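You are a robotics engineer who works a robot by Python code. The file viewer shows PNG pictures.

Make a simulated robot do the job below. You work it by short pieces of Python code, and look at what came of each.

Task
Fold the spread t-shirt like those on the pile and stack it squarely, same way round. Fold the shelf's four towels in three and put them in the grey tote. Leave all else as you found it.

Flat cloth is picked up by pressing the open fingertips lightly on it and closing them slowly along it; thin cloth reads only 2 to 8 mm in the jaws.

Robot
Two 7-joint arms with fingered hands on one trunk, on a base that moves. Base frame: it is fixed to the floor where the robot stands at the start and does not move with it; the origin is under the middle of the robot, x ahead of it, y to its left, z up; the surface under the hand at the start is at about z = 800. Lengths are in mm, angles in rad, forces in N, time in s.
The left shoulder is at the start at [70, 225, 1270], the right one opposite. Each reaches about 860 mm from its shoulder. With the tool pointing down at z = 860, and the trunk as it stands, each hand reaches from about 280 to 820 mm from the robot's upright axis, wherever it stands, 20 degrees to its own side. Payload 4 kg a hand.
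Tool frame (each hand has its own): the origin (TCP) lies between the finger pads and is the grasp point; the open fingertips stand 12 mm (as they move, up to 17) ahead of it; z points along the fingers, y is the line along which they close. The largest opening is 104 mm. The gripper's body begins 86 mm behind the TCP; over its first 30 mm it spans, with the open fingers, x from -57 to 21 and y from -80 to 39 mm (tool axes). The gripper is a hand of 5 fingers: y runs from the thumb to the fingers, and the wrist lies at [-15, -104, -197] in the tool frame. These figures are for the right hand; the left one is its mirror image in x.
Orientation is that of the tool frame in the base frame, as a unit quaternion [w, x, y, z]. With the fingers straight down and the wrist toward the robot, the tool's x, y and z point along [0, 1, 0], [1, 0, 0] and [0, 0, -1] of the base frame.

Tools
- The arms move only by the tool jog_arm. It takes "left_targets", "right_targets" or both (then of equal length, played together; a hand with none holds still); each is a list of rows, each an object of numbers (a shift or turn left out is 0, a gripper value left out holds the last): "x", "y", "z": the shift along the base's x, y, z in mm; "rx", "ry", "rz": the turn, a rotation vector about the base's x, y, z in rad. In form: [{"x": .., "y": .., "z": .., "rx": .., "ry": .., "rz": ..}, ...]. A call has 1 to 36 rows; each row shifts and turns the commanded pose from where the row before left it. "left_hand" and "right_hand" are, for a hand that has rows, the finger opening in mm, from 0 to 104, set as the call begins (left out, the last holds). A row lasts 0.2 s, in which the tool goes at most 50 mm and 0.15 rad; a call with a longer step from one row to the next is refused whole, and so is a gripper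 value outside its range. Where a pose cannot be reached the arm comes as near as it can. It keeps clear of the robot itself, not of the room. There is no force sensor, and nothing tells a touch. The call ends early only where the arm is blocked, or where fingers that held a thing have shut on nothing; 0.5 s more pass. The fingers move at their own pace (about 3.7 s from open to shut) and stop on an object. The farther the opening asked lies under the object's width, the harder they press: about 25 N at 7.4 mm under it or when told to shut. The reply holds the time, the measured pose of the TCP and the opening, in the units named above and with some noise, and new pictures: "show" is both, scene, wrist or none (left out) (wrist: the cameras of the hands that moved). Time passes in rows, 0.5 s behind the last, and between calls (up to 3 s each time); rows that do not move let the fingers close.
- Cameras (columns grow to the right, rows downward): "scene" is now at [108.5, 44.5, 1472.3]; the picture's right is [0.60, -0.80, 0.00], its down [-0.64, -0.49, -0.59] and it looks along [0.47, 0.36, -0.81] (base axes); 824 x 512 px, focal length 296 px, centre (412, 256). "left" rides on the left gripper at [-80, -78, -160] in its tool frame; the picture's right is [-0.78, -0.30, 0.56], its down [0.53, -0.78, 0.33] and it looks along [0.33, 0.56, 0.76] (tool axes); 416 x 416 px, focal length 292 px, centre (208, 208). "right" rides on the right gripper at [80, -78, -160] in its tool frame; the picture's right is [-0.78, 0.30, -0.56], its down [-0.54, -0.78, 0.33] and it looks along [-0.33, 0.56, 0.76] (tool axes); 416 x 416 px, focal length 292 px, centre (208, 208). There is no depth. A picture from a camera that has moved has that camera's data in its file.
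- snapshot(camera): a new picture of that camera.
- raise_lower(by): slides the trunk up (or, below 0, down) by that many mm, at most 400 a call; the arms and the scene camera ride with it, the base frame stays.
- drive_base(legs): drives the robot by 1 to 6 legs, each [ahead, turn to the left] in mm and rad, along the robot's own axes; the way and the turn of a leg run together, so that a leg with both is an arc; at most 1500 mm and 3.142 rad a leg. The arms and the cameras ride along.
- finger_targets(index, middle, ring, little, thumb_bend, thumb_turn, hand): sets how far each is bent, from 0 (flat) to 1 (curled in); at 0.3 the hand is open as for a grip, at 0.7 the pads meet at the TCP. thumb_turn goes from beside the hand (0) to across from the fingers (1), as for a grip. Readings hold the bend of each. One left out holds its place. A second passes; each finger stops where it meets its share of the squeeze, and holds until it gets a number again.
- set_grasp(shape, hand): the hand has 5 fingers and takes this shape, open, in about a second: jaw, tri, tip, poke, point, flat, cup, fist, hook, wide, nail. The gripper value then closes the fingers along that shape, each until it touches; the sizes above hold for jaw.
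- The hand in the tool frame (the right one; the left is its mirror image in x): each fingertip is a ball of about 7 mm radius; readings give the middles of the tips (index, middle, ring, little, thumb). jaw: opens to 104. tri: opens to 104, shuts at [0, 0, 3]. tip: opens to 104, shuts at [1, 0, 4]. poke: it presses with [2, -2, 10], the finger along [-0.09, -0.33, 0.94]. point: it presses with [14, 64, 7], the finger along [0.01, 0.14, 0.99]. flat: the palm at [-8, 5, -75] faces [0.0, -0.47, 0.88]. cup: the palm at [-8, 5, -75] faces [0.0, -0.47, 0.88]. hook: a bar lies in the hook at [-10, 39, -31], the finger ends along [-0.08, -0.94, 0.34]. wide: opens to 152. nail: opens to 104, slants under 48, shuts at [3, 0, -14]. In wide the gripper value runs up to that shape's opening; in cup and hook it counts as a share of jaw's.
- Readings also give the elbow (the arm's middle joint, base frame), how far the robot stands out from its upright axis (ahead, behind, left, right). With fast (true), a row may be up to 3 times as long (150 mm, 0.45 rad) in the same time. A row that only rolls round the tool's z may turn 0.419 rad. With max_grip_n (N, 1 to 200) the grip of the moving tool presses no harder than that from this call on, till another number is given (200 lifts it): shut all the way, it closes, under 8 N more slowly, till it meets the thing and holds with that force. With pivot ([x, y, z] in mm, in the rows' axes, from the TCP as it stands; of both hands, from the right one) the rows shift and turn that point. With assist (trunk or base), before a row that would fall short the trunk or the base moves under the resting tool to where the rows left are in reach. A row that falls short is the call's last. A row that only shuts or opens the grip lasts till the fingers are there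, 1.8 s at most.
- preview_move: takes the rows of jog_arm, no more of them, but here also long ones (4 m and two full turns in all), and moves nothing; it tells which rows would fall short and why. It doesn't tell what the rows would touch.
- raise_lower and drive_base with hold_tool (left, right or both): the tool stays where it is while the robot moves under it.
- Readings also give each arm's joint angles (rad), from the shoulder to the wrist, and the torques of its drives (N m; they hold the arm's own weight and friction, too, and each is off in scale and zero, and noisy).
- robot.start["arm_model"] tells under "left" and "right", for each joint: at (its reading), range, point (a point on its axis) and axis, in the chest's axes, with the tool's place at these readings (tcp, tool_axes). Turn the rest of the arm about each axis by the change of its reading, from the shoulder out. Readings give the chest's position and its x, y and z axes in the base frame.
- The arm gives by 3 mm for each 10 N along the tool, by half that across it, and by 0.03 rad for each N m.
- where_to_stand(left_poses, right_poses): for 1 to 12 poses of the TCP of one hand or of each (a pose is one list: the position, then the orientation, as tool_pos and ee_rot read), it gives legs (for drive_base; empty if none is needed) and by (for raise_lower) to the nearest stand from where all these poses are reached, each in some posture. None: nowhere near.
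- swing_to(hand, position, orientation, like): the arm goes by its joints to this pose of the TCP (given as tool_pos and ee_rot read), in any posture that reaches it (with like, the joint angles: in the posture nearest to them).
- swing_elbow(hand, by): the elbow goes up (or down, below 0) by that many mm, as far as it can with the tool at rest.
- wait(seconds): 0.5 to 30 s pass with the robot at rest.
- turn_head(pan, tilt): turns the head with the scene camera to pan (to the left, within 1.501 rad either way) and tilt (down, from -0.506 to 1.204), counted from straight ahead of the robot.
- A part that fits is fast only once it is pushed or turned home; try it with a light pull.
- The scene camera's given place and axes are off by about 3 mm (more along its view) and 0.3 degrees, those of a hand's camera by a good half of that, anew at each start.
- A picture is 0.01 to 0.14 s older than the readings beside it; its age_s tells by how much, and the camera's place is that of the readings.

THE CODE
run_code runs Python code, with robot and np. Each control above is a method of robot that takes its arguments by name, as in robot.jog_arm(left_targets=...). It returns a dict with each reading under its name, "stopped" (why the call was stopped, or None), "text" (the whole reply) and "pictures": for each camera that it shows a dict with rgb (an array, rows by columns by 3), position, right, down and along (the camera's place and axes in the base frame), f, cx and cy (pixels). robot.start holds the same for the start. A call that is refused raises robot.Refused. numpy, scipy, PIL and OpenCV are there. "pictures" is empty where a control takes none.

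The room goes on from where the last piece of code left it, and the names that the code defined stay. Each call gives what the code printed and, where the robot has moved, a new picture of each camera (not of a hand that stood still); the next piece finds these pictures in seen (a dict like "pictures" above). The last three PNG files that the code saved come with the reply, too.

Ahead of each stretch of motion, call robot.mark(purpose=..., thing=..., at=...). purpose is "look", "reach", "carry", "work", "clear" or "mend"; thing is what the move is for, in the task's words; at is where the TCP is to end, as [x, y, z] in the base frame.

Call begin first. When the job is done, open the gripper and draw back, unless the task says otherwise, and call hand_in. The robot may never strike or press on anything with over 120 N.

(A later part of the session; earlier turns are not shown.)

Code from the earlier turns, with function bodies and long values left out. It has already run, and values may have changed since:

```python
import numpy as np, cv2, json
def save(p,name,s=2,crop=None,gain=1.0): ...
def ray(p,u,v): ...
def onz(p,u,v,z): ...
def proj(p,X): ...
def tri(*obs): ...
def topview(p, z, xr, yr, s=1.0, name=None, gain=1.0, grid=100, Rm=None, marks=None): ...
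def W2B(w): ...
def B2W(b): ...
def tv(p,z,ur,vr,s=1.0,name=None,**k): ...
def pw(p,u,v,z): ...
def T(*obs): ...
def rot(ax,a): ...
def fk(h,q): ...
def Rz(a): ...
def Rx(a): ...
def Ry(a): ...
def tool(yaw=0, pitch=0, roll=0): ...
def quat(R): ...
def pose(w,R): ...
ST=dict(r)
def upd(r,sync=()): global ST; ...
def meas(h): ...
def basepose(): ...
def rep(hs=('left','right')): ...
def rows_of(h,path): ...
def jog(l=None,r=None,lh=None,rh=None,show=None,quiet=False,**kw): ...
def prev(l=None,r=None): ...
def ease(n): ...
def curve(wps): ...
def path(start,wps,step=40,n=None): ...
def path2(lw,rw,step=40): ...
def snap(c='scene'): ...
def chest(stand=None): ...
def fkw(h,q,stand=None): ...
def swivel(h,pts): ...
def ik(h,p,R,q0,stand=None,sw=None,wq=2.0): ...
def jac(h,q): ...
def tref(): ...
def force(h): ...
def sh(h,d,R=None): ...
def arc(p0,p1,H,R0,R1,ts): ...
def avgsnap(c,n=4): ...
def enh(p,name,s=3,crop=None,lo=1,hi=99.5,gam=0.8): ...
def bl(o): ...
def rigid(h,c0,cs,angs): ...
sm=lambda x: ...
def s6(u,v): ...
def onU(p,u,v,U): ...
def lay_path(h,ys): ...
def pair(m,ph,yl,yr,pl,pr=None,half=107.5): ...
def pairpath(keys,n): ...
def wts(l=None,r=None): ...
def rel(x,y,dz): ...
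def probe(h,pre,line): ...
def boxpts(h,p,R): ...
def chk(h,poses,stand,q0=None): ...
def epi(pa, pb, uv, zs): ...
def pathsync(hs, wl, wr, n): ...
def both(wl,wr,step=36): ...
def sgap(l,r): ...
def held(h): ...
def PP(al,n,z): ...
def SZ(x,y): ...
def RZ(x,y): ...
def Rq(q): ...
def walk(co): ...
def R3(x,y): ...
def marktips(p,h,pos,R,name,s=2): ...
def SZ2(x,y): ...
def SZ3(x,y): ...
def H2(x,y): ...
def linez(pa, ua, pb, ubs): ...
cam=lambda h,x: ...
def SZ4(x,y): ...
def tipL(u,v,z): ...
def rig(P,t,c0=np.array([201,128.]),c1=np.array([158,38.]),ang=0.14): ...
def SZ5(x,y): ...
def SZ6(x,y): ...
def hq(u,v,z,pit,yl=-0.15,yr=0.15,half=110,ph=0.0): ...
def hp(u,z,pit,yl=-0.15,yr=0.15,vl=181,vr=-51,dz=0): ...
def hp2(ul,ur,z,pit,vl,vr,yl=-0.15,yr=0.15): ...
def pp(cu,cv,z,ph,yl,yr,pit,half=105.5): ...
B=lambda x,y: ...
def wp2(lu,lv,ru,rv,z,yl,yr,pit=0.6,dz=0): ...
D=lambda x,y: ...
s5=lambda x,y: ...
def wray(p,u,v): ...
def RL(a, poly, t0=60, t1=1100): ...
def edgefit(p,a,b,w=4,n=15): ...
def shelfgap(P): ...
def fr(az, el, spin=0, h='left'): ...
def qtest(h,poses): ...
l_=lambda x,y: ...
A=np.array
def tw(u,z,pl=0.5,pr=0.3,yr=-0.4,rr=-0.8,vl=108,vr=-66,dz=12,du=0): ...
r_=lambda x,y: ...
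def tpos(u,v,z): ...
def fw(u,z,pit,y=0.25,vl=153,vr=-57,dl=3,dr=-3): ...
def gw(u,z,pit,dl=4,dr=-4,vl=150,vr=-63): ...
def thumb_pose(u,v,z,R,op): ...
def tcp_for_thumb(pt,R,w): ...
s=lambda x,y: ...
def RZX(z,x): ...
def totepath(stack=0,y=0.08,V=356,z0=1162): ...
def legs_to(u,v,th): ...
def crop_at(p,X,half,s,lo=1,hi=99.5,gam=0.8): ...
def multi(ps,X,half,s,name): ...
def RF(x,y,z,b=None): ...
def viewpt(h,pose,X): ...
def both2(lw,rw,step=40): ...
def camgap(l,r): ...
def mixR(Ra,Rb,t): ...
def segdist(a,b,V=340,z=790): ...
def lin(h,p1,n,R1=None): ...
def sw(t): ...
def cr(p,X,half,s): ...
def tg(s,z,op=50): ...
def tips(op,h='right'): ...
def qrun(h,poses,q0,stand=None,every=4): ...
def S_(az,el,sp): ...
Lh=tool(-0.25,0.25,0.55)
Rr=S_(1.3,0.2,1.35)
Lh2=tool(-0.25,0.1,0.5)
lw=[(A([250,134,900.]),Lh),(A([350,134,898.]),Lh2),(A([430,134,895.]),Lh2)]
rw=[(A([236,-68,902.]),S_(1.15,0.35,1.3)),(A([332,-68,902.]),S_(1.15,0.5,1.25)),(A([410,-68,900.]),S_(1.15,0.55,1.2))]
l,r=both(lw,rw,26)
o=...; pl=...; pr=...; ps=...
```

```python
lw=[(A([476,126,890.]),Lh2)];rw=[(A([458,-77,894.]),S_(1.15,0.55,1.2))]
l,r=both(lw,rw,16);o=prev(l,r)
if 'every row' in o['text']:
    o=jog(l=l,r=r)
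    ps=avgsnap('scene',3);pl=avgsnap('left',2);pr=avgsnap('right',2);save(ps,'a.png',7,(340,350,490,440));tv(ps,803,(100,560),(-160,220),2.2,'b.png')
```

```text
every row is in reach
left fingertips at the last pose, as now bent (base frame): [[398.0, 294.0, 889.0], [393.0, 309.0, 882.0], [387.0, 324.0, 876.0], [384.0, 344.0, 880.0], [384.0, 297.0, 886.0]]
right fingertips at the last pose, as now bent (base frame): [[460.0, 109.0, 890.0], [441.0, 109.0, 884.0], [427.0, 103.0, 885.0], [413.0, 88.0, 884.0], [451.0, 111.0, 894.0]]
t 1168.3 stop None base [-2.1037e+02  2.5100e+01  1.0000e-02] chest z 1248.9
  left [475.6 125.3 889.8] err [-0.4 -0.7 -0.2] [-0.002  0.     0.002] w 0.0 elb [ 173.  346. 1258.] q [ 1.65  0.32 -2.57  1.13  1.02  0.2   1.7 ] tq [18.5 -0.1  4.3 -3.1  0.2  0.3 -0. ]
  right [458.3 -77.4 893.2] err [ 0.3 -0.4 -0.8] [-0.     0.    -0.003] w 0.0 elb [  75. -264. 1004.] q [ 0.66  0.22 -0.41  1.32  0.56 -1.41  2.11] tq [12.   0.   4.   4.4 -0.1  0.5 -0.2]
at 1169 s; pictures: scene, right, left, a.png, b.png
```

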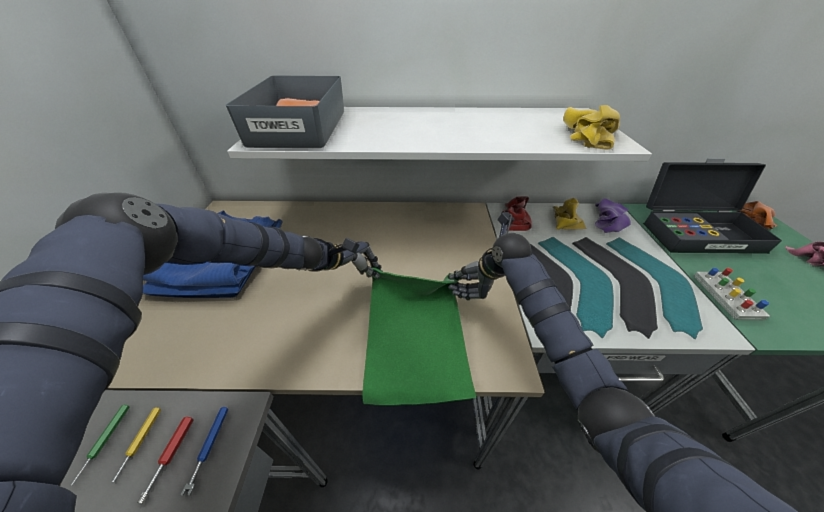

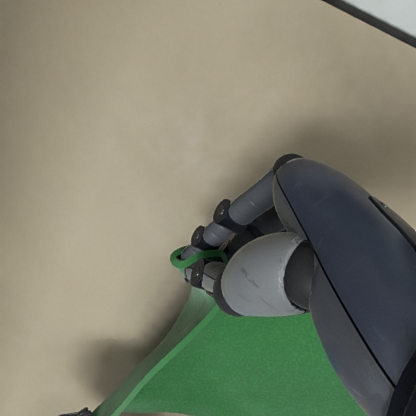

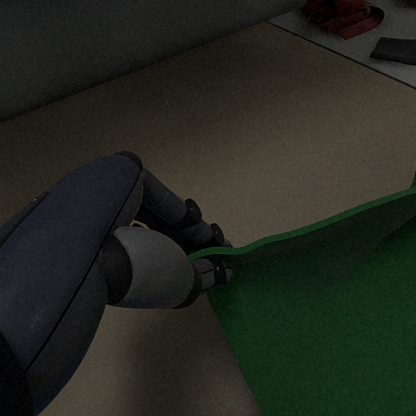

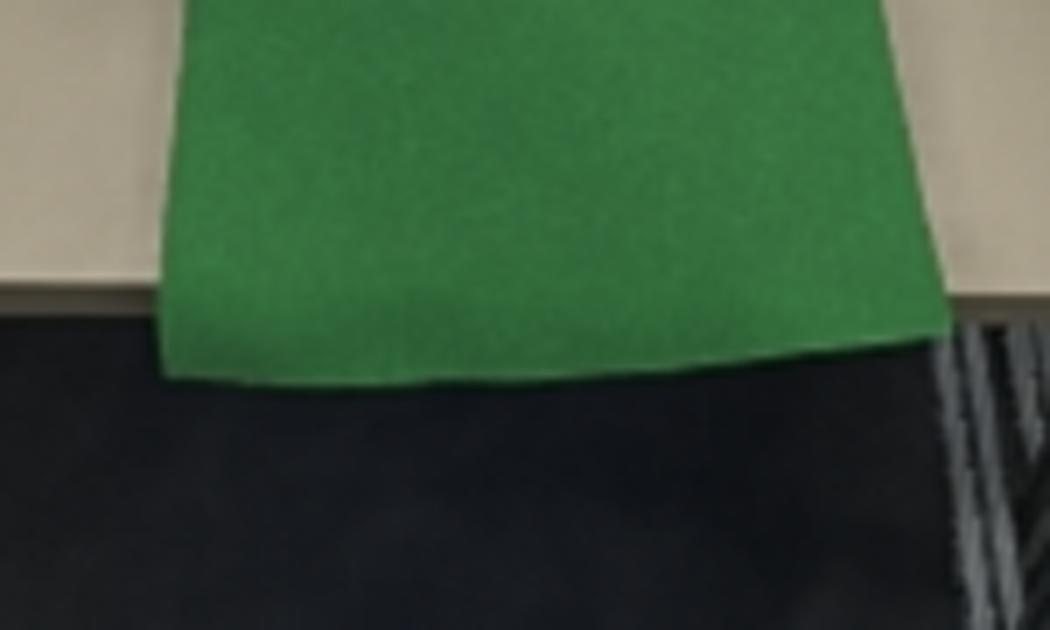

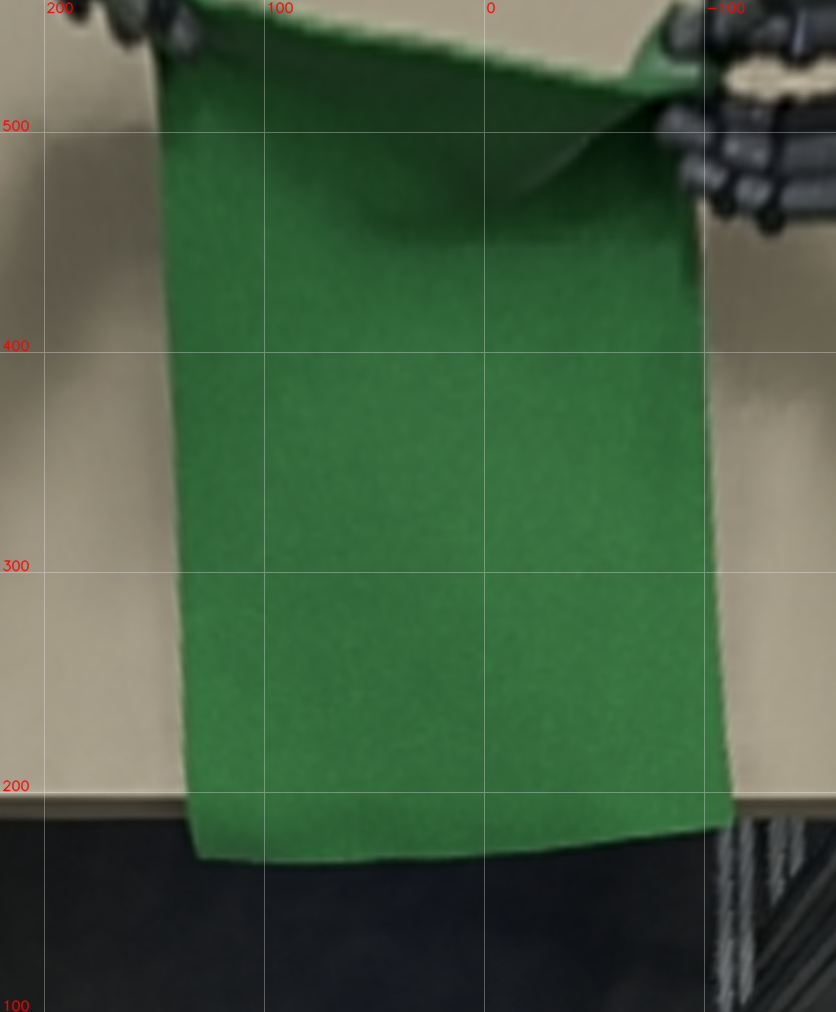

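```python
Lf=tool(-0.75,0.95);Rf=S_(0.9,0.6,1.5)
lw=[(A([430,124,888.]),mixR(Lh2,Lf,0.3)),(A([385,122,876.]),mixR(Lh2,Lf,0.65)),(A([348,120,852.]),mixR(Lh2,Lf,0.95)),(A([334,119,838.]),Lf)]
rw=[(A([432,-79,890.]),S_(1.08,0.55,1.3)),(A([400,-80,878.]),S_(1.0,0.57,1.4)),(A([368,-82,853.]),S_(0.92,0.6,1.48)),(A([354,-83,839.]),Rf)]
l,r=both(lw,rw,24);print(len(l),camgap(l,r));o=prev(l,r)
if 'every row' in o['text']:
    robot.mark(purpose='work',thing='green towel (first fold)',at=list(W2B([344,18,838])))
    o=jog(l=l,r=r)
    ps=avgsnap('scene',3);pl=avgsnap('left',2);pr=avgsnap('right',2);save(pr,'a.png',2);enh(pl,'c.png',2);tv(ps,810,(120,500),(-170,210),2.4,'b.png')
```

```text
10 337
every row is in reach
left fingertips at the last pose, as now bent (base frame): [[267.0, 230.0, 840.0], [270.0, 247.0, 839.0], [272.0, 264.0, 837.0], [268.0, 283.0, 847.0], [261.0, 239.0, 830.0]]
right fingertips at the last pose, as now bent (base frame): [[366.0, 60.0, 833.0], [347.0, 67.0, 832.0], [333.0, 68.0, 837.0], [314.0, 60.0, 841.0], [360.0, 65.0, 839.0]]
t 1171.3 stop None base [-2.1037e+02  2.5100e+01  1.0000e-02] chest z 1247.7
  left [334.  119.  838.4] err [-0.   0.   0.4] [-0.004  0.001  0.004] w 0.0 elb [-86. 406. 963.] q [ 0.15  0.53 -0.62  1.48 -0.24  0.39  0.75] tq [8.6 4.2 3.3 6.1 0.4 0.8 0. ]
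  right [353.7 -82.7 838.2] err [-0.3  0.3 -0.8] [-0.001  0.002 -0.   ] w 0.0 elb [  -8. -255.  948.] q [ 0.35  0.19 -0.34  1.65  0.42 -1.61  2.6 ] tq [ 9.3  0.6  3.1  4.6  0.1  0.5 -0.1]
at 1171 s; pictures: scene, right, left, a.png, c.png, b.png
```

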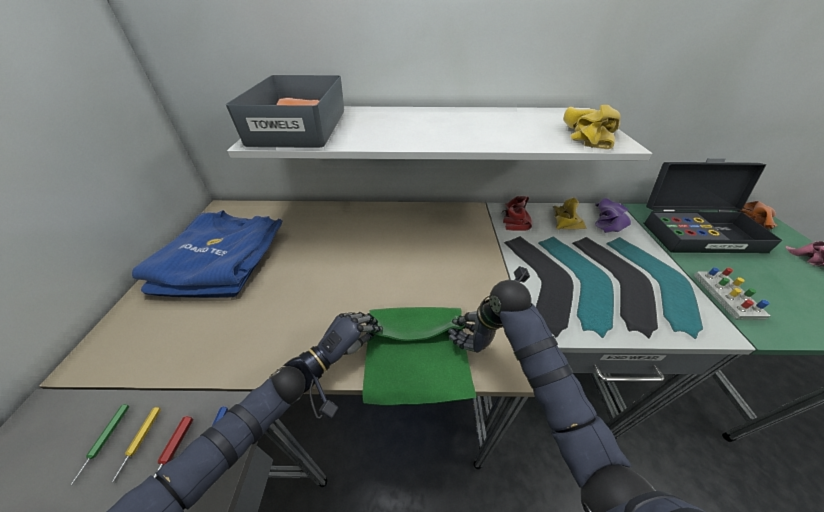

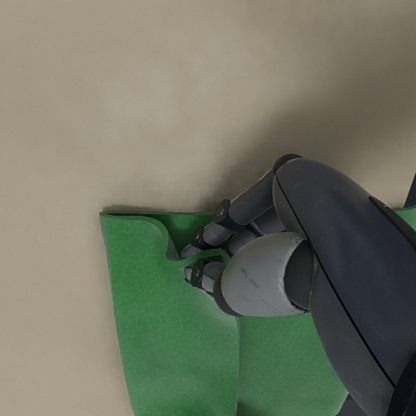

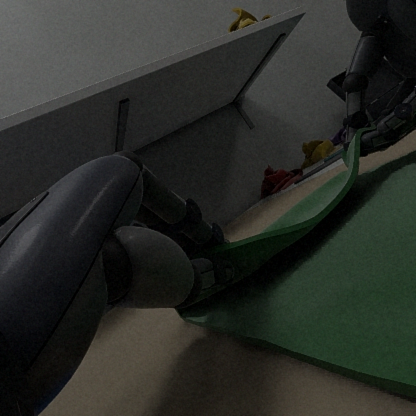

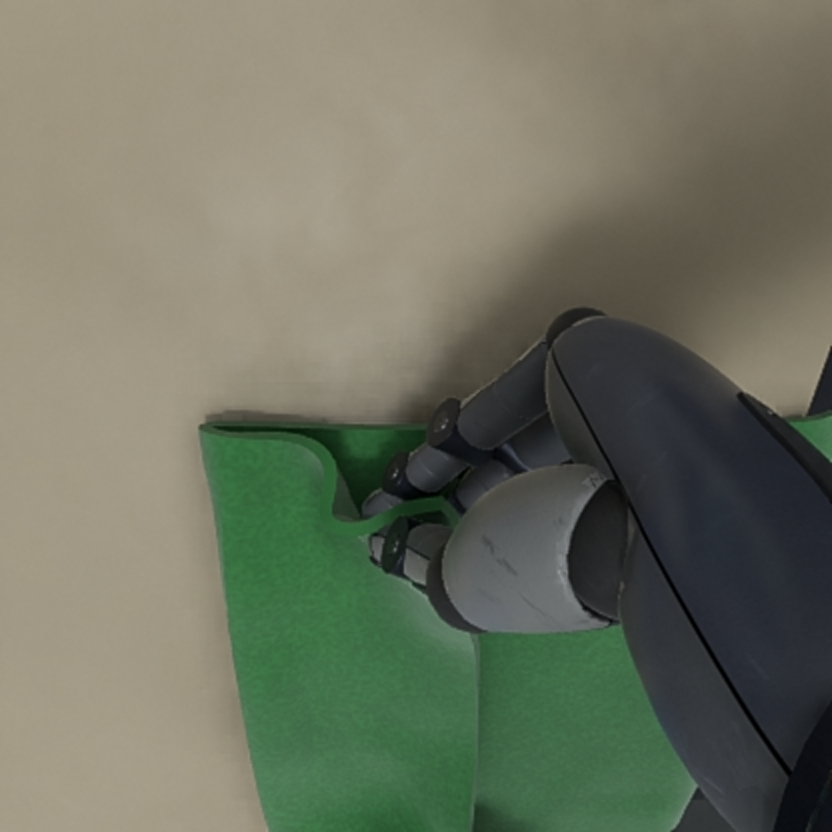

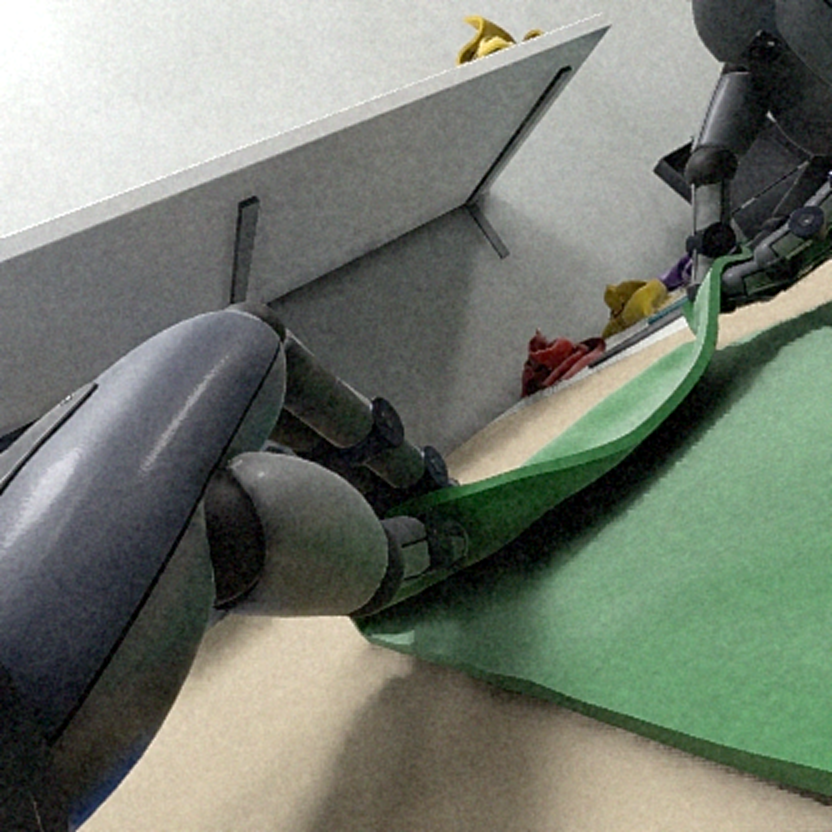

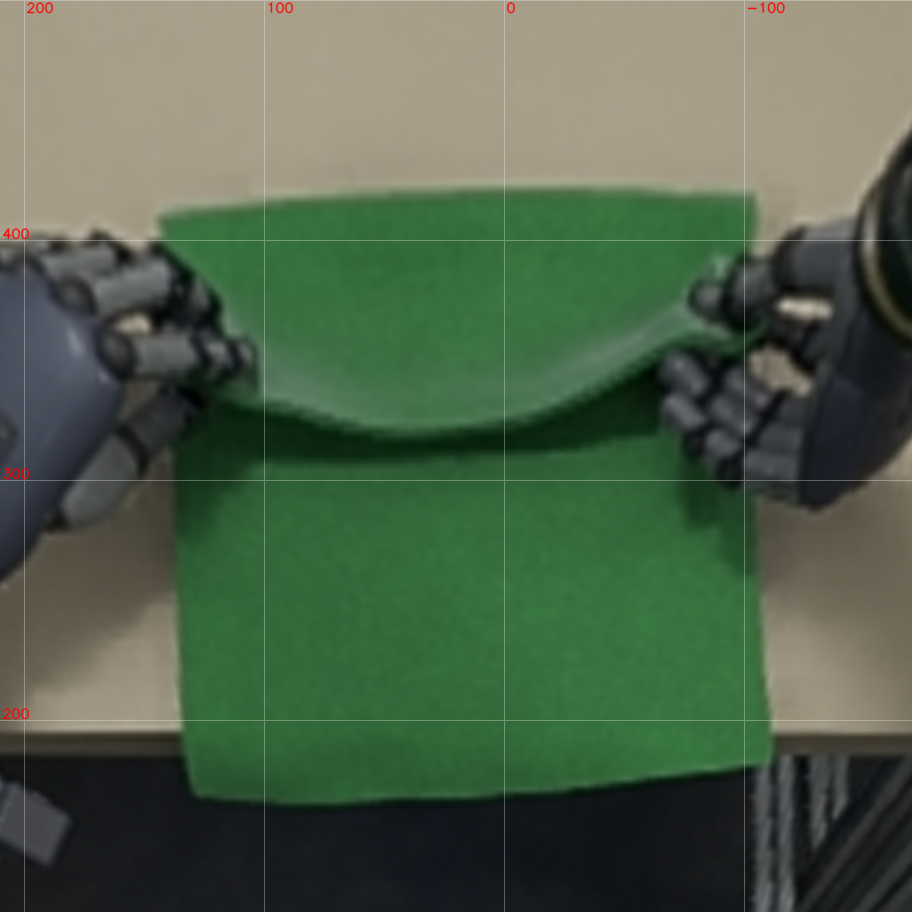

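```python
o=jog(l=[(A([332,120,836.]),Lf),(A([330,121,835.]),Lf)],r=[(A([345,-84,837.]),Rf),(A([335,-85,836.]),Rf)],quiet=True)
robot.mark(purpose='clear',thing='green towel flap',at=list(W2B([280,20,870])))
l=[(A([330,121,836.]),Lf)]*2+[(A([325,128,837.]),Lf),(A([316,142,838.]),Lf),(A([302,162,843.]),Lf),(A([285,175,856.]),Lf)]
r=[(A([335,-85,837.]),Rf)]*2+[(A([330,-93,838.]),Rf),(A([322,-108,839.]),Rf),(A([309,-128,845.]),Rf),(A([292,-142,862.]),Rf)]
o=jog(l=l,r=r,lh=24,rh=24)
ps=avgsnap('scene',3);pl=avgsnap('left',2);pr=avgsnap('right',2);save(pr,'a.png',2);enh(pl,'c.png',2);tv(ps,806,(120,500),(-170,210),2.4,'b.png')
```

```text
t 1174.0 stop None base [-2.1037e+02  2.5100e+01  1.0000e-02] chest z 1248.2
  left [285.9 174.7 856. ] err [ 0.9 -0.3  0. ] [-0.003  0.004  0.005] w 25.4 elb [-136.  453.  989.] q [-0.03  0.7  -0.52  1.65 -0.18  0.43  0.75] tq [ 5.3  5.8  4.2  5.8  0.4  1.  -0. ]
  right [ 292.7 -142.5  860.5] err [ 0.7 -0.5 -1.5] [-0.     0.002 -0.002] w 25.0 elb [ -63. -303.  943.] q [ 0.17  0.33 -0.22  1.93  0.52 -1.71  2.59] tq [ 7.4  1.9  3.3  4.5  0.   0.3 -0. ]
at 1174 s; pictures: scene, right, left, a.png, c.png, b.png
```

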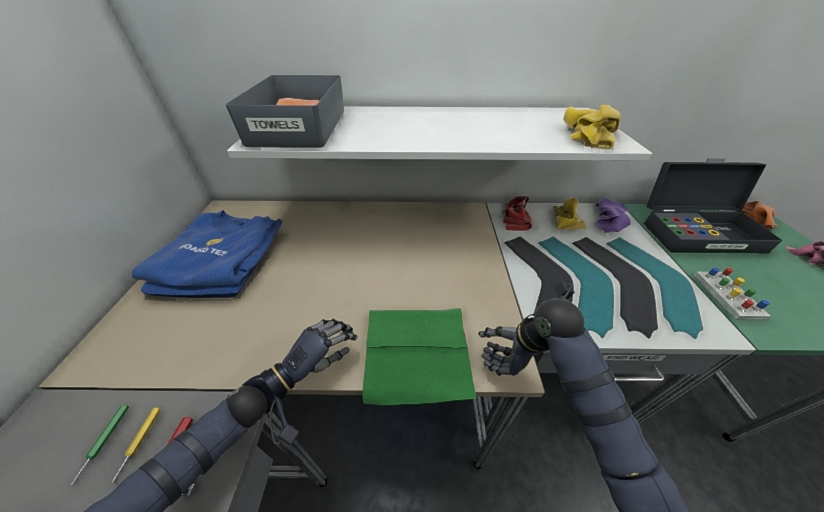

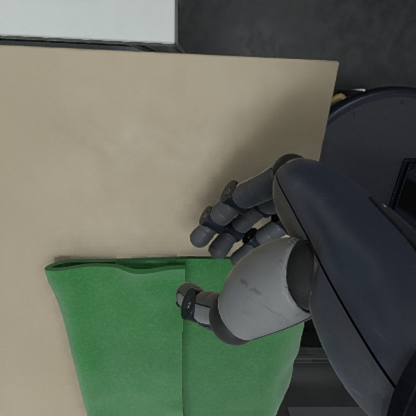

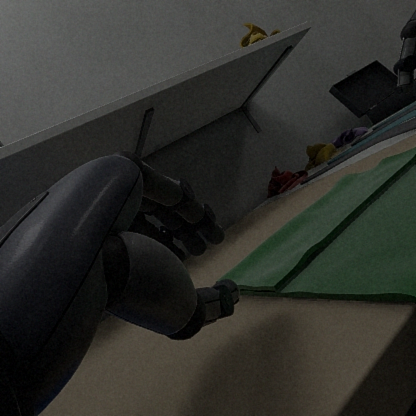

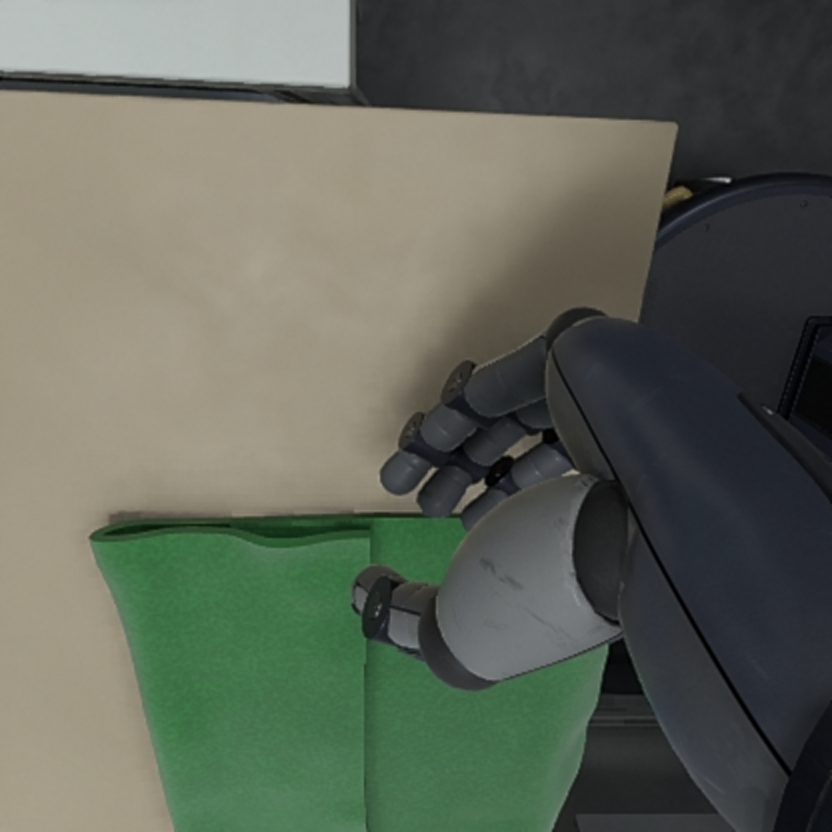

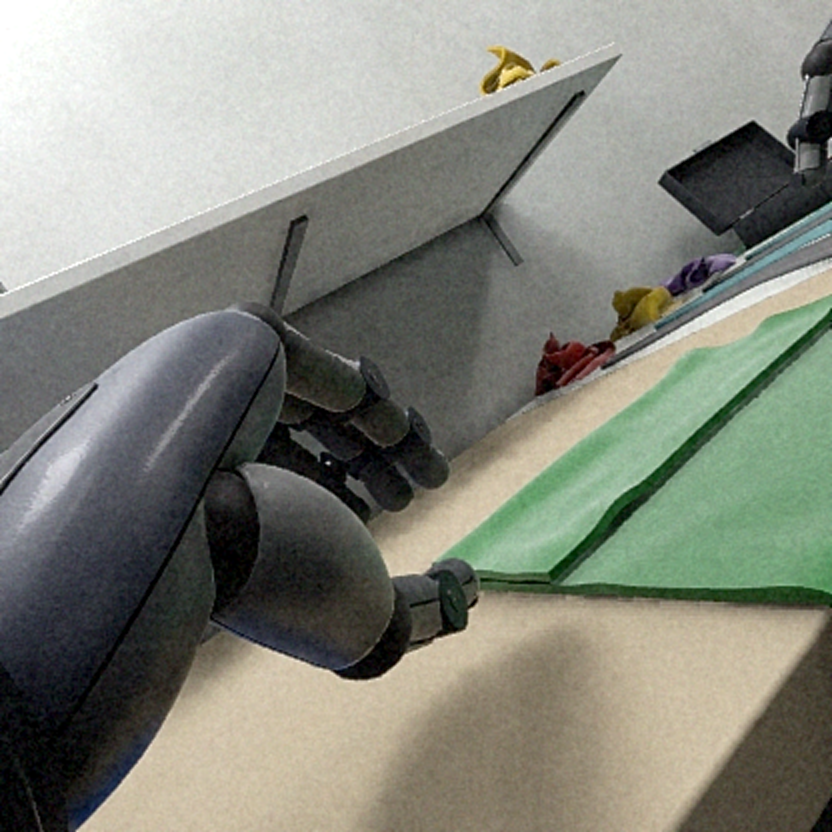

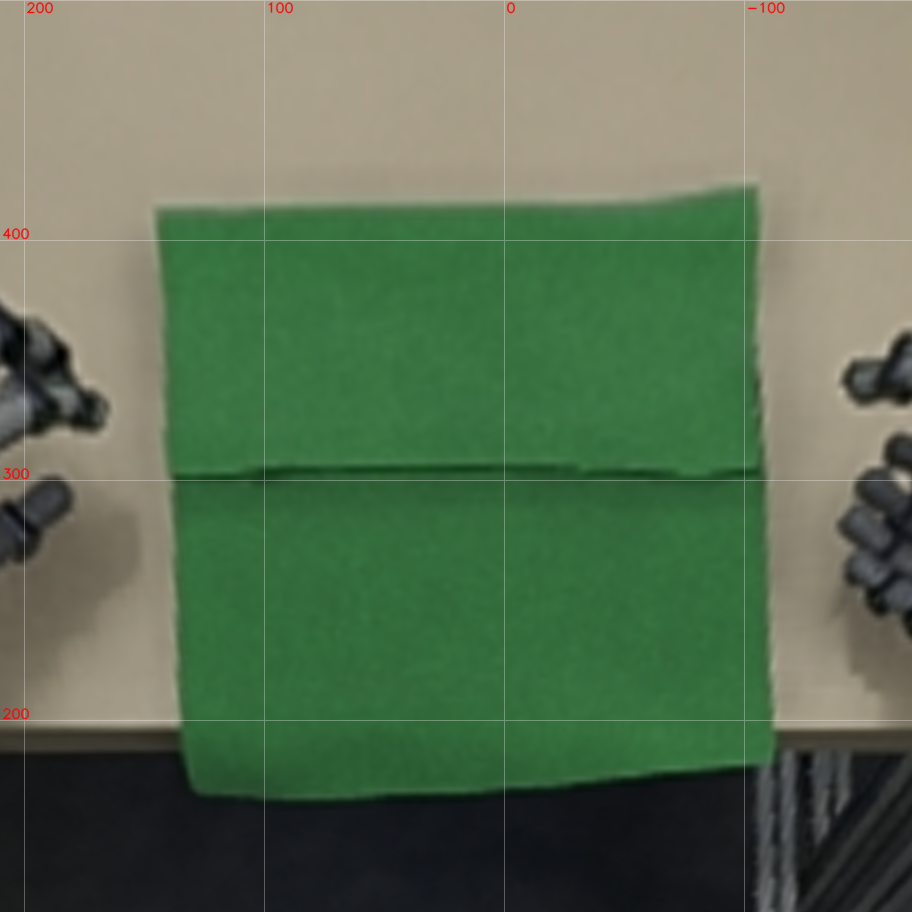

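```python
RL_=tool(-0.12,1.25);RR_=tool(0.14,0.95)
lw=[(A([215,160,880.]),tool(-0.5,1.05)),(A([140,130,850.]),tool(-0.25,1.2)),thumb_pose(128,119,768,RL_,50)]
rw=[(A([245,-140,895.]),S_(0.65,0.6,0.45)),(A([175,-115,865.]),S_(0.35,0.6,-0.75)),(A([150,-99,806.]),RR_)]
l,r=both(lw,rw,40);print(len(l),camgap(l,r));o=prev(l,r)
print([round(min((boxpts('right',*x)[:,2][boxpts('right',*x)[:,0]>190].tolist() or [999]))) for x in r])
print([round(min((boxpts('left',*x)[:,2][boxpts('left',*x)[:,0]>190].tolist() or [999]))) for x in l])
```

```text
21 120
every row is in reach
left fingertips at the last pose, as now bent (base frame): [[91.0, 158.0, 817.0], [86.0, 175.0, 817.0], [79.0, 190.0, 818.0], [64.0, 202.0, 825.0], [77.0, 160.0, 781.0]]
right fingertips at the last pose, as now bent (base frame): [[187.0, -21.0, 818.0], [195.0, -35.0, 818.0], [201.0, -51.0, 820.0], [201.0, -68.0, 830.0], [169.0, -38.0, 787.0]]
[844, 845, 846, 847, 847, 846, 845, 843, 842, 840, 839, 837, 897, 891, 885, 999, 999, 999, 999, 999, 999]
[837, 841, 846, 849, 851, 889, 890, 890, 889, 887, 883, 879, 999, 999, 999, 999, 999, 999, 999, 999, 999]
at 1174 s; pictures: scene
```

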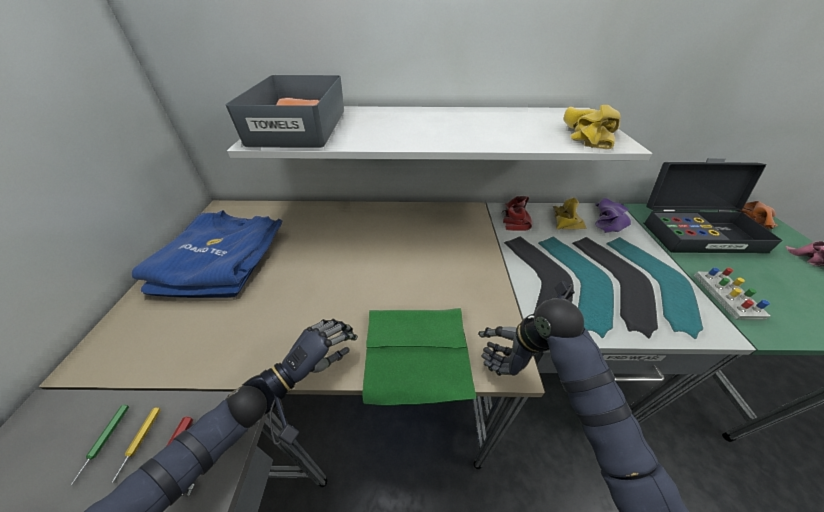

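```python
def sidegap(pts):
    out=[]
    for a,b in ((pts[3],pts[5]),):
        for t in np.linspace(0,1,12):
            X=A(a)+(A(b)-A(a))*t;out.append(np.linalg.norm([max(0,X[0]-195),max(0,340-X[1]),max(0,X[2]-790)]))
    return round(min(out))
q=np.array(ST['left_joint angles']);g=[]
for p_,R_ in l: q,e,pts=ik('left',p_,R_,q);g.append(sidegap(pts))
print(g,np.round(pts[3]))
if min(g)>75:
    robot.mark(purpose='reach',thing='near corners of the green towel',at=list(W2B([180,10,800])))
    o=jog(l=l,r=r,lh=50,rh=26)
    ps=avgsnap('scene',3);pl=avgsnap('left',4);pr=avgsnap('right',3);enh(pr,'a.png',3,(40,120,340,400));enh(pl,'c.png',3,(100,120,400,400),gam=0.6);save(ps,'b.png',6,(330,350,510,470))
```

```text
[97, 100, 103, 106, 109, 111, 113, 115, 116, 118, 121, 126, 131, 138, 145, 151, 156, 162, 168, 172, 173] [-311.  196.  969.]
t 1178.7 stop None base [-2.1037e+02  2.5100e+01  1.0000e-02] chest z 1248.3
  left [136.5 117.  800.8] err [ 0.3 -1.   0.2] [-0.001 -0.001 -0.001] w 49.8 elb [-307.  237.  961.] q [-0.58 -0.01 -0.26  1.49  0.04  0.97 -0.19] tq [-1.9 -1.4 -1.6  5.6 -0.2  1.1  0. ]
  right [150.2 -99.6 805. ] err [ 0.2 -0.6 -1. ] [ 0.002 -0.004 -0.005] w 26.6 elb [-156. -401.  985.] q [-0.11  0.7  -1.21  1.82 -1.67 -1.17  2.07] tq [ 2.3  3.8  2.1  4.  -0.8 -0.4  0. ]
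at 1179 s; pictures: scene, right, left, a.png, c.png, b.png
```

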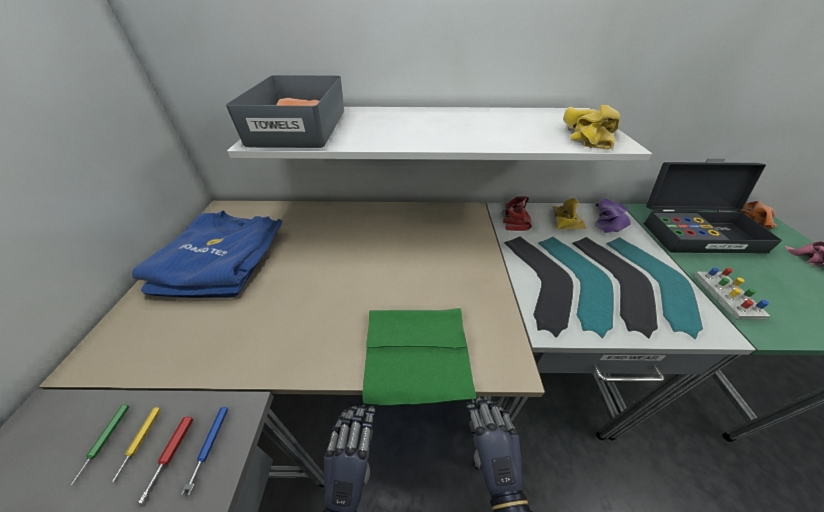

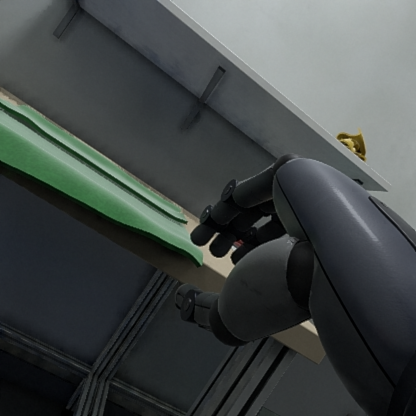

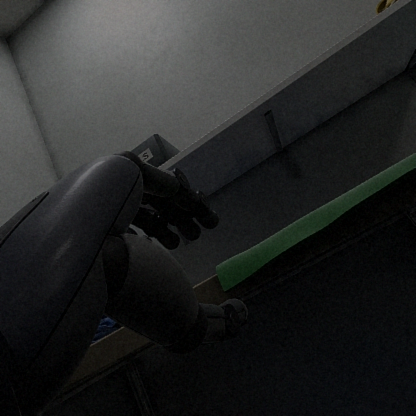

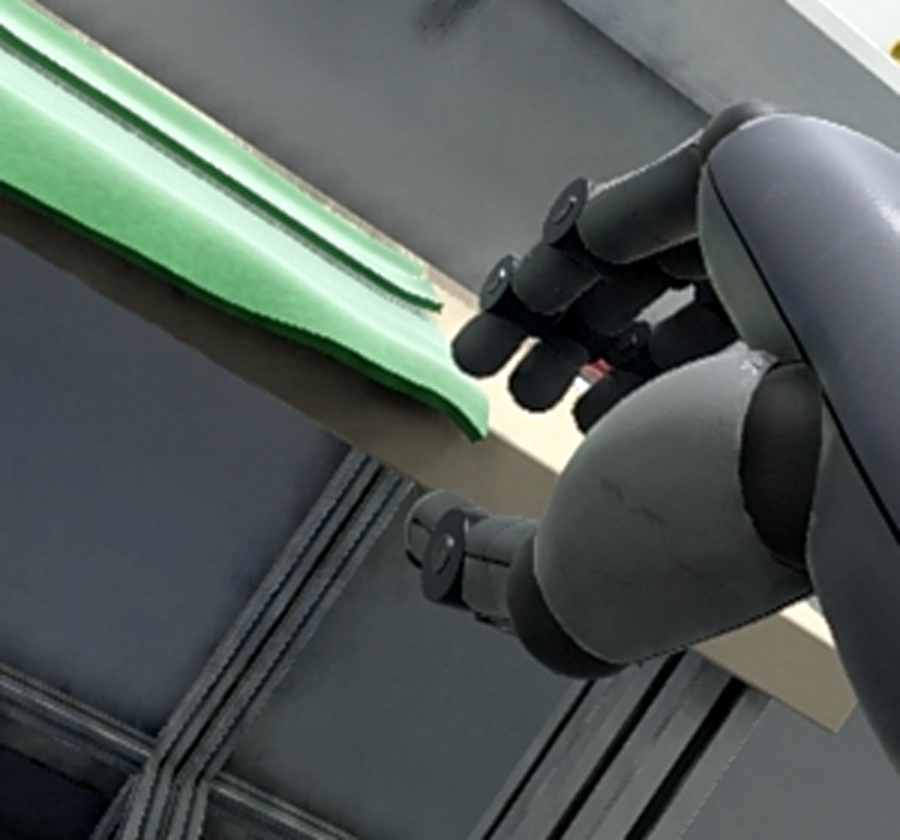

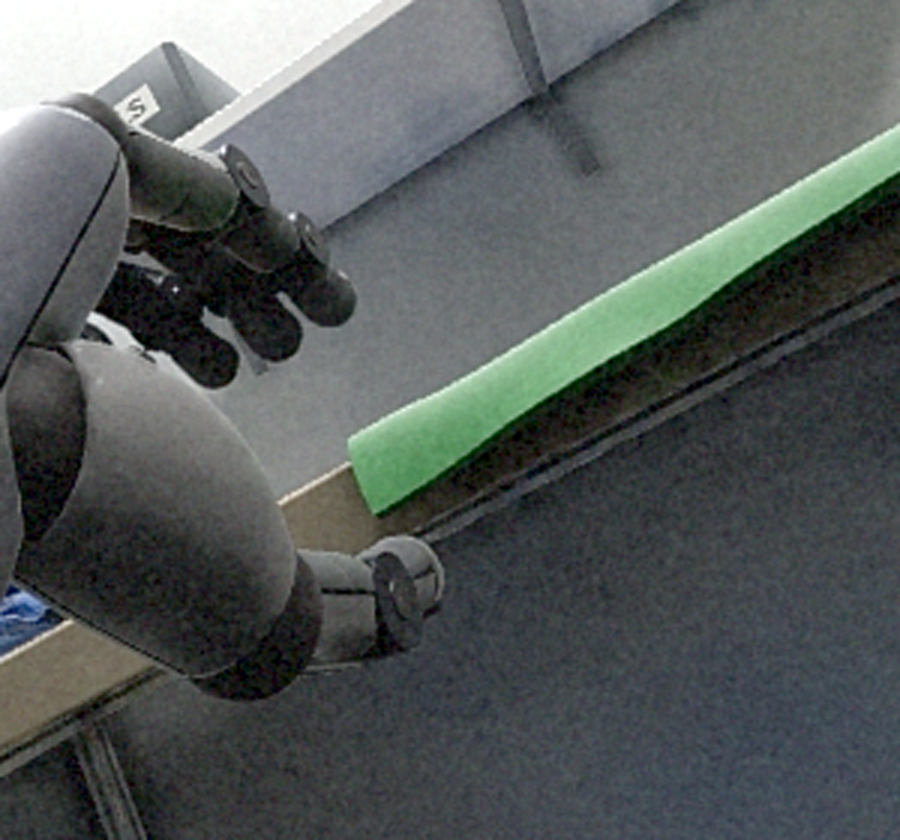

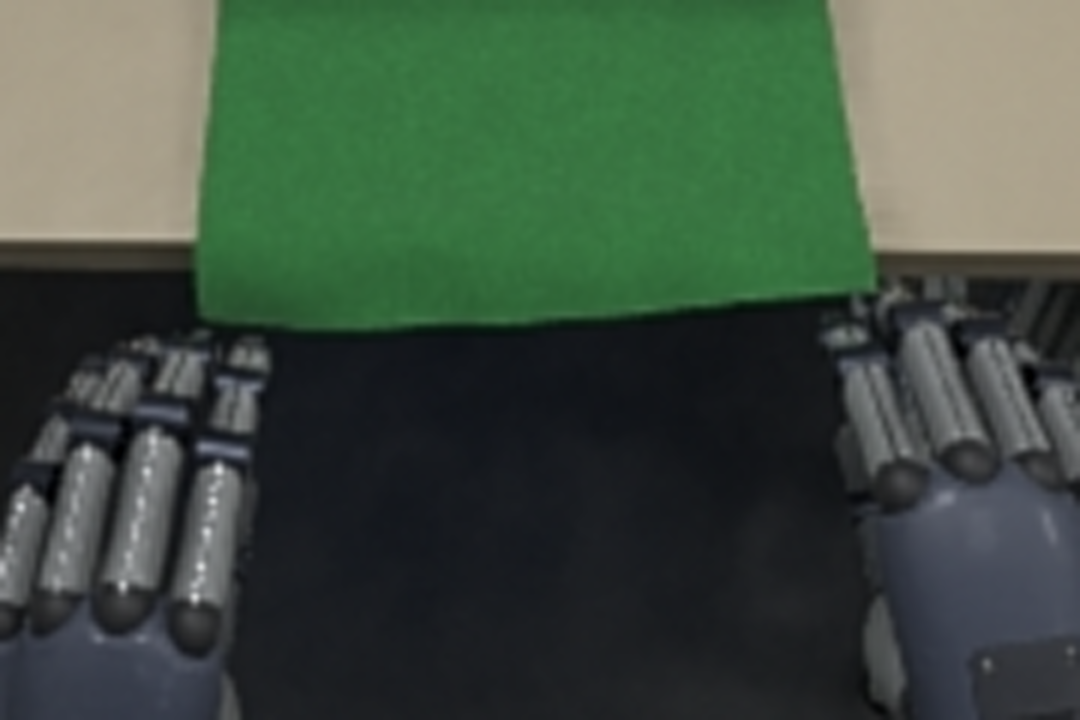

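```python
print(T((pl,224.7,291.3),(ps,363.8,403)),T((pr,201,264.5),(ps,476.2,398.5)))
print(pw(pr,40+520/3,120+453/3,800),pw(pl,100+320/3,120+479/3,800),pw(ps,490,391.8,800))
```

```text
(array([178.8, 133.6, 783. ]), [0.9, 0.9]) (array([ 185.7, -111.9,  797.8]), [1.8, 1.8])
[ 177.  -118.4  800. ] [204.4 153.3 800. ] [ 199.1 -146.   800. ]
at 1179 s; pictures: none, as the robot has not moved
```

```python
RL_=tool(-0.12,1.12)
l=[thumb_pose(u,v,z,R_,36) for u,v,z,R_ in [(145,119,768,tool(-0.12,1.2)),(168,117,768,tool(-0.12,1.14)),(186,115.5,768,RL_),(189,115,771,RL_),(188,115,775,RL_)]]
def fpose(u,v,z,R,op): return A([u,v,z],float)-R@A([0,op/2+7.5,3.5]),R
r=[fpose(u,v,z,RR_,26) for u,v,z in [(182,-94,820),(200,-92,819),(210,-91,817),(211,-91,811),(211,-91,809.5)]]
print([thumb_pose(0,0,0,RR_,26)[0].round()*-1+p_.round() for p_,_ in r],l[-1][0],r[-1][0])
o=jog(l=l,r=r,lh=36,quiet=True)
l=lin('left',[186,114,802],6)+[(A([186,114,802.]),RL_)]*2
r=lin('right',[184.5,-93.5,801],5)+[(A([184.5,-93.5,801.]),RR_)]*3
o=jog(l=l,r=r,lh=0,rh=0);print(np.array(ST['left_fingertips']).round(1),np.array(ST['right_fingertips']).round(1))
ps=avgsnap('scene',3);pl=avgsnap('left',4);pr=avgsnap('right',3);enh(pr,'a.png',5,(110,190,290,340));enh(pl,'c.png',5,(130,190,310,340),gam=0.6);save(ps,'b.png',6,(330,300,510,440))
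```

```text
[array([157., -97., 786.]), array([175., -95., 785.]), array([185., -94., 783.]), array([186., -94., 777.]), array([186., -94., 776.])] [197.22848759 113.88723508 799.94186783] [196.3730664  -93.0612552  794.86087296]
t 1182.3 stop None base [-2.1037e+02  2.5100e+01  1.0000e-02] chest z 1248.5
  left [186.1 113.5 802.4] err [ 0.1 -0.5  0.4] [-0.003 -0.004 -0.001] w 0.0 elb [-288.  239.  951.] q [-0.51 -0.01 -0.28  1.59  0.12  0.69 -0.26] tq [-0.5 -1.4 -1.2  5.8 -0.1  0.8 -0. ]
  right [184.  -94.  800.7] err [-0.5 -0.5 -0.3] [ 0.004 -0.004 -0.003] w 1.6 elb [-141. -390.  977.] q [-0.04  0.66 -1.18  1.77 -1.63 -1.11  2.08] tq [ 3.   3.2  2.9  3.8 -0.6 -0.5 -0.1]
[[ -6.    4.    5.4]
 [ 10.9   7.4   4.9]
 [ 28.7   2.2  -0.1]
 [ 43.4   2.4 -12.2]
 [ -0.4 -11.    3.8]] [[  6.3  13.1   4.2]
 [-10.9  11.2   3. ]
 [-26.1   6.    0.5]
 [-42.8   6.7 -11.7]
 [  1.   -0.5   2.4]]
at 1183 s; pictures: scene, right, left, a.png, c.png, b.png
```

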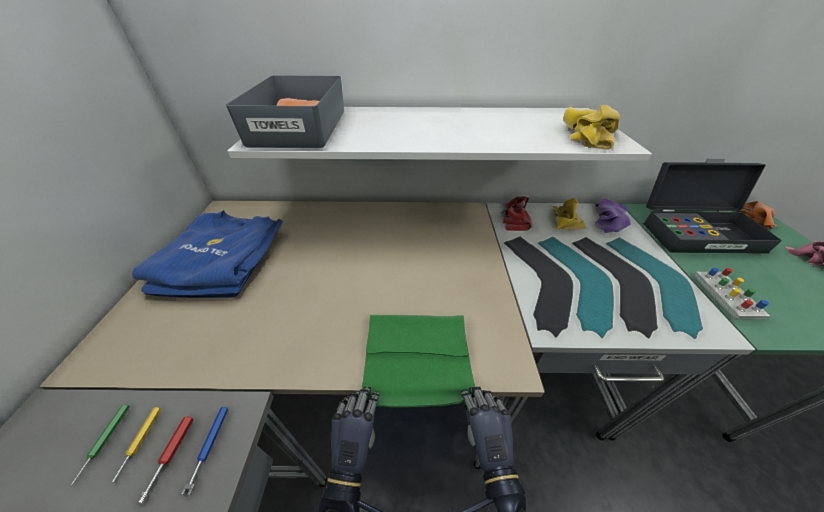

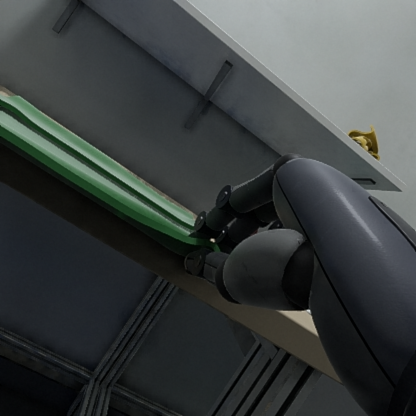

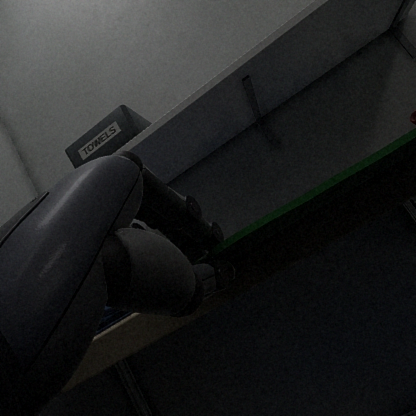

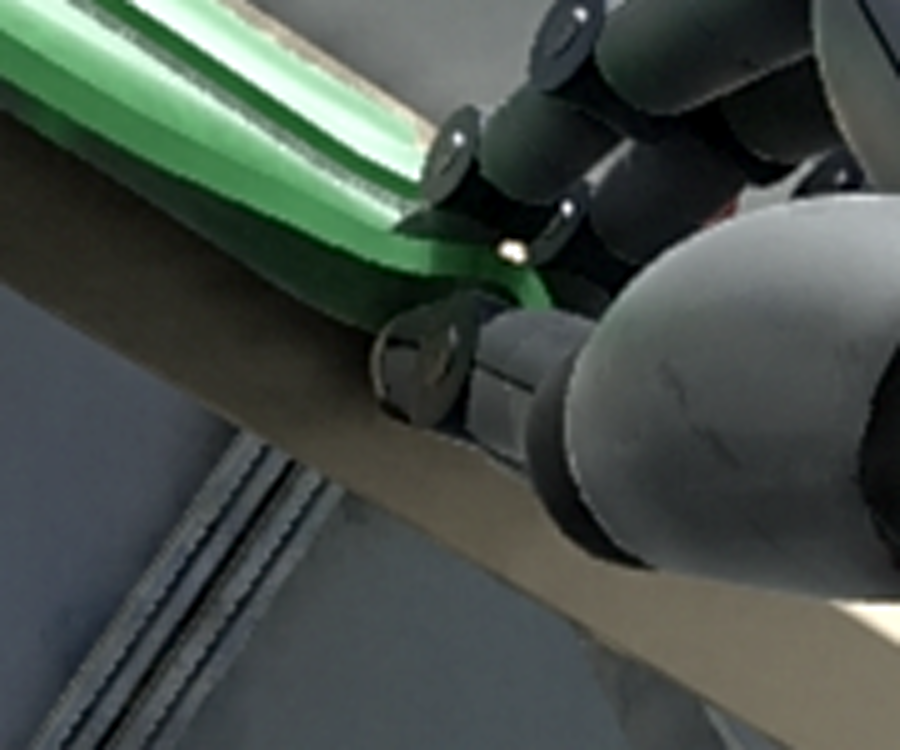

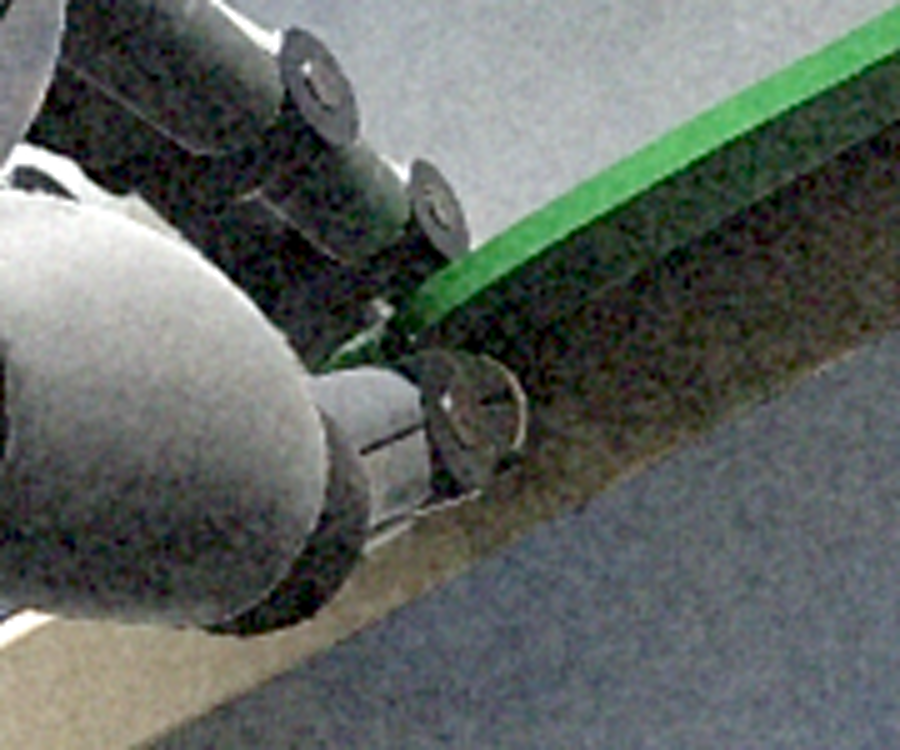

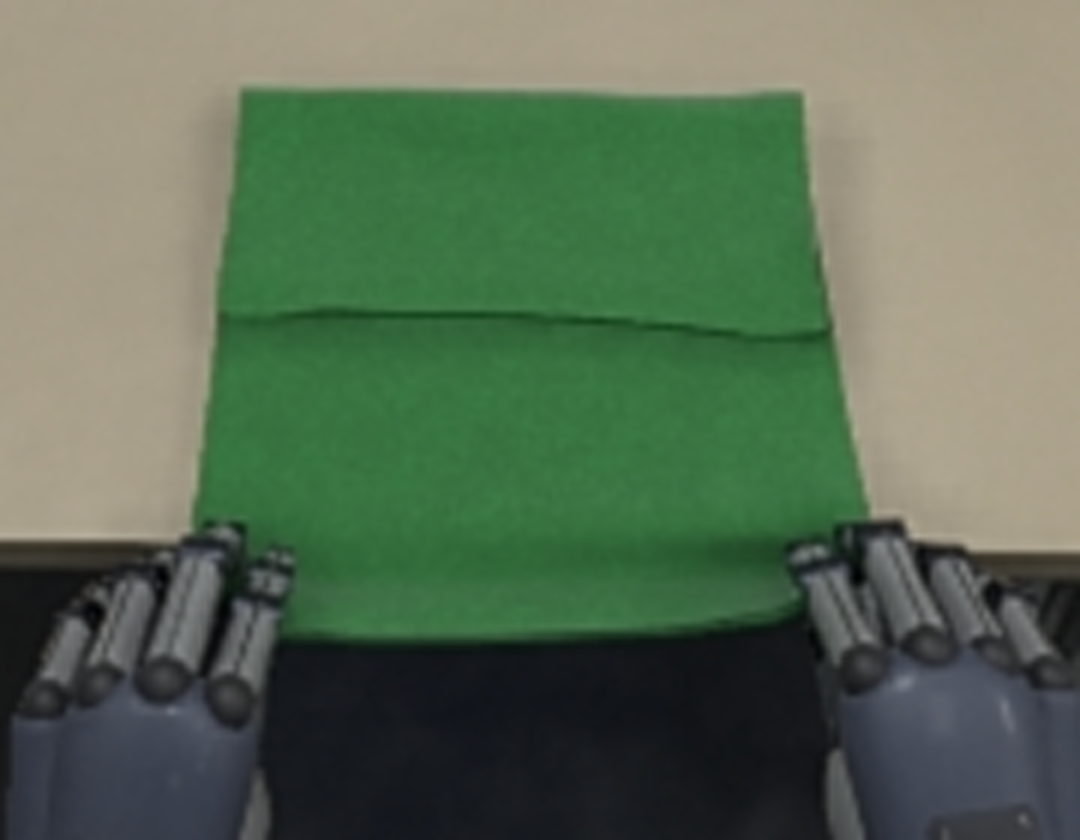

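```python
tv(ps,806,(120,500),(-170,210),2.4,'b.png')
print(pw(ps,330+242/6,300+90/6,808),pw(ps,330+803/6,300+95/6,810),pw(ps,330+220/6,300+316/6,806),pw(ps,330+830/6,300+330/6,806))
```

```text
[395.9 140.5 808. ] [ 394.2 -110.3  810. ] [286.9 137.2 806. ] [ 283.3 -108.4  806. ]
at 1183 s; pictures: b.png
```

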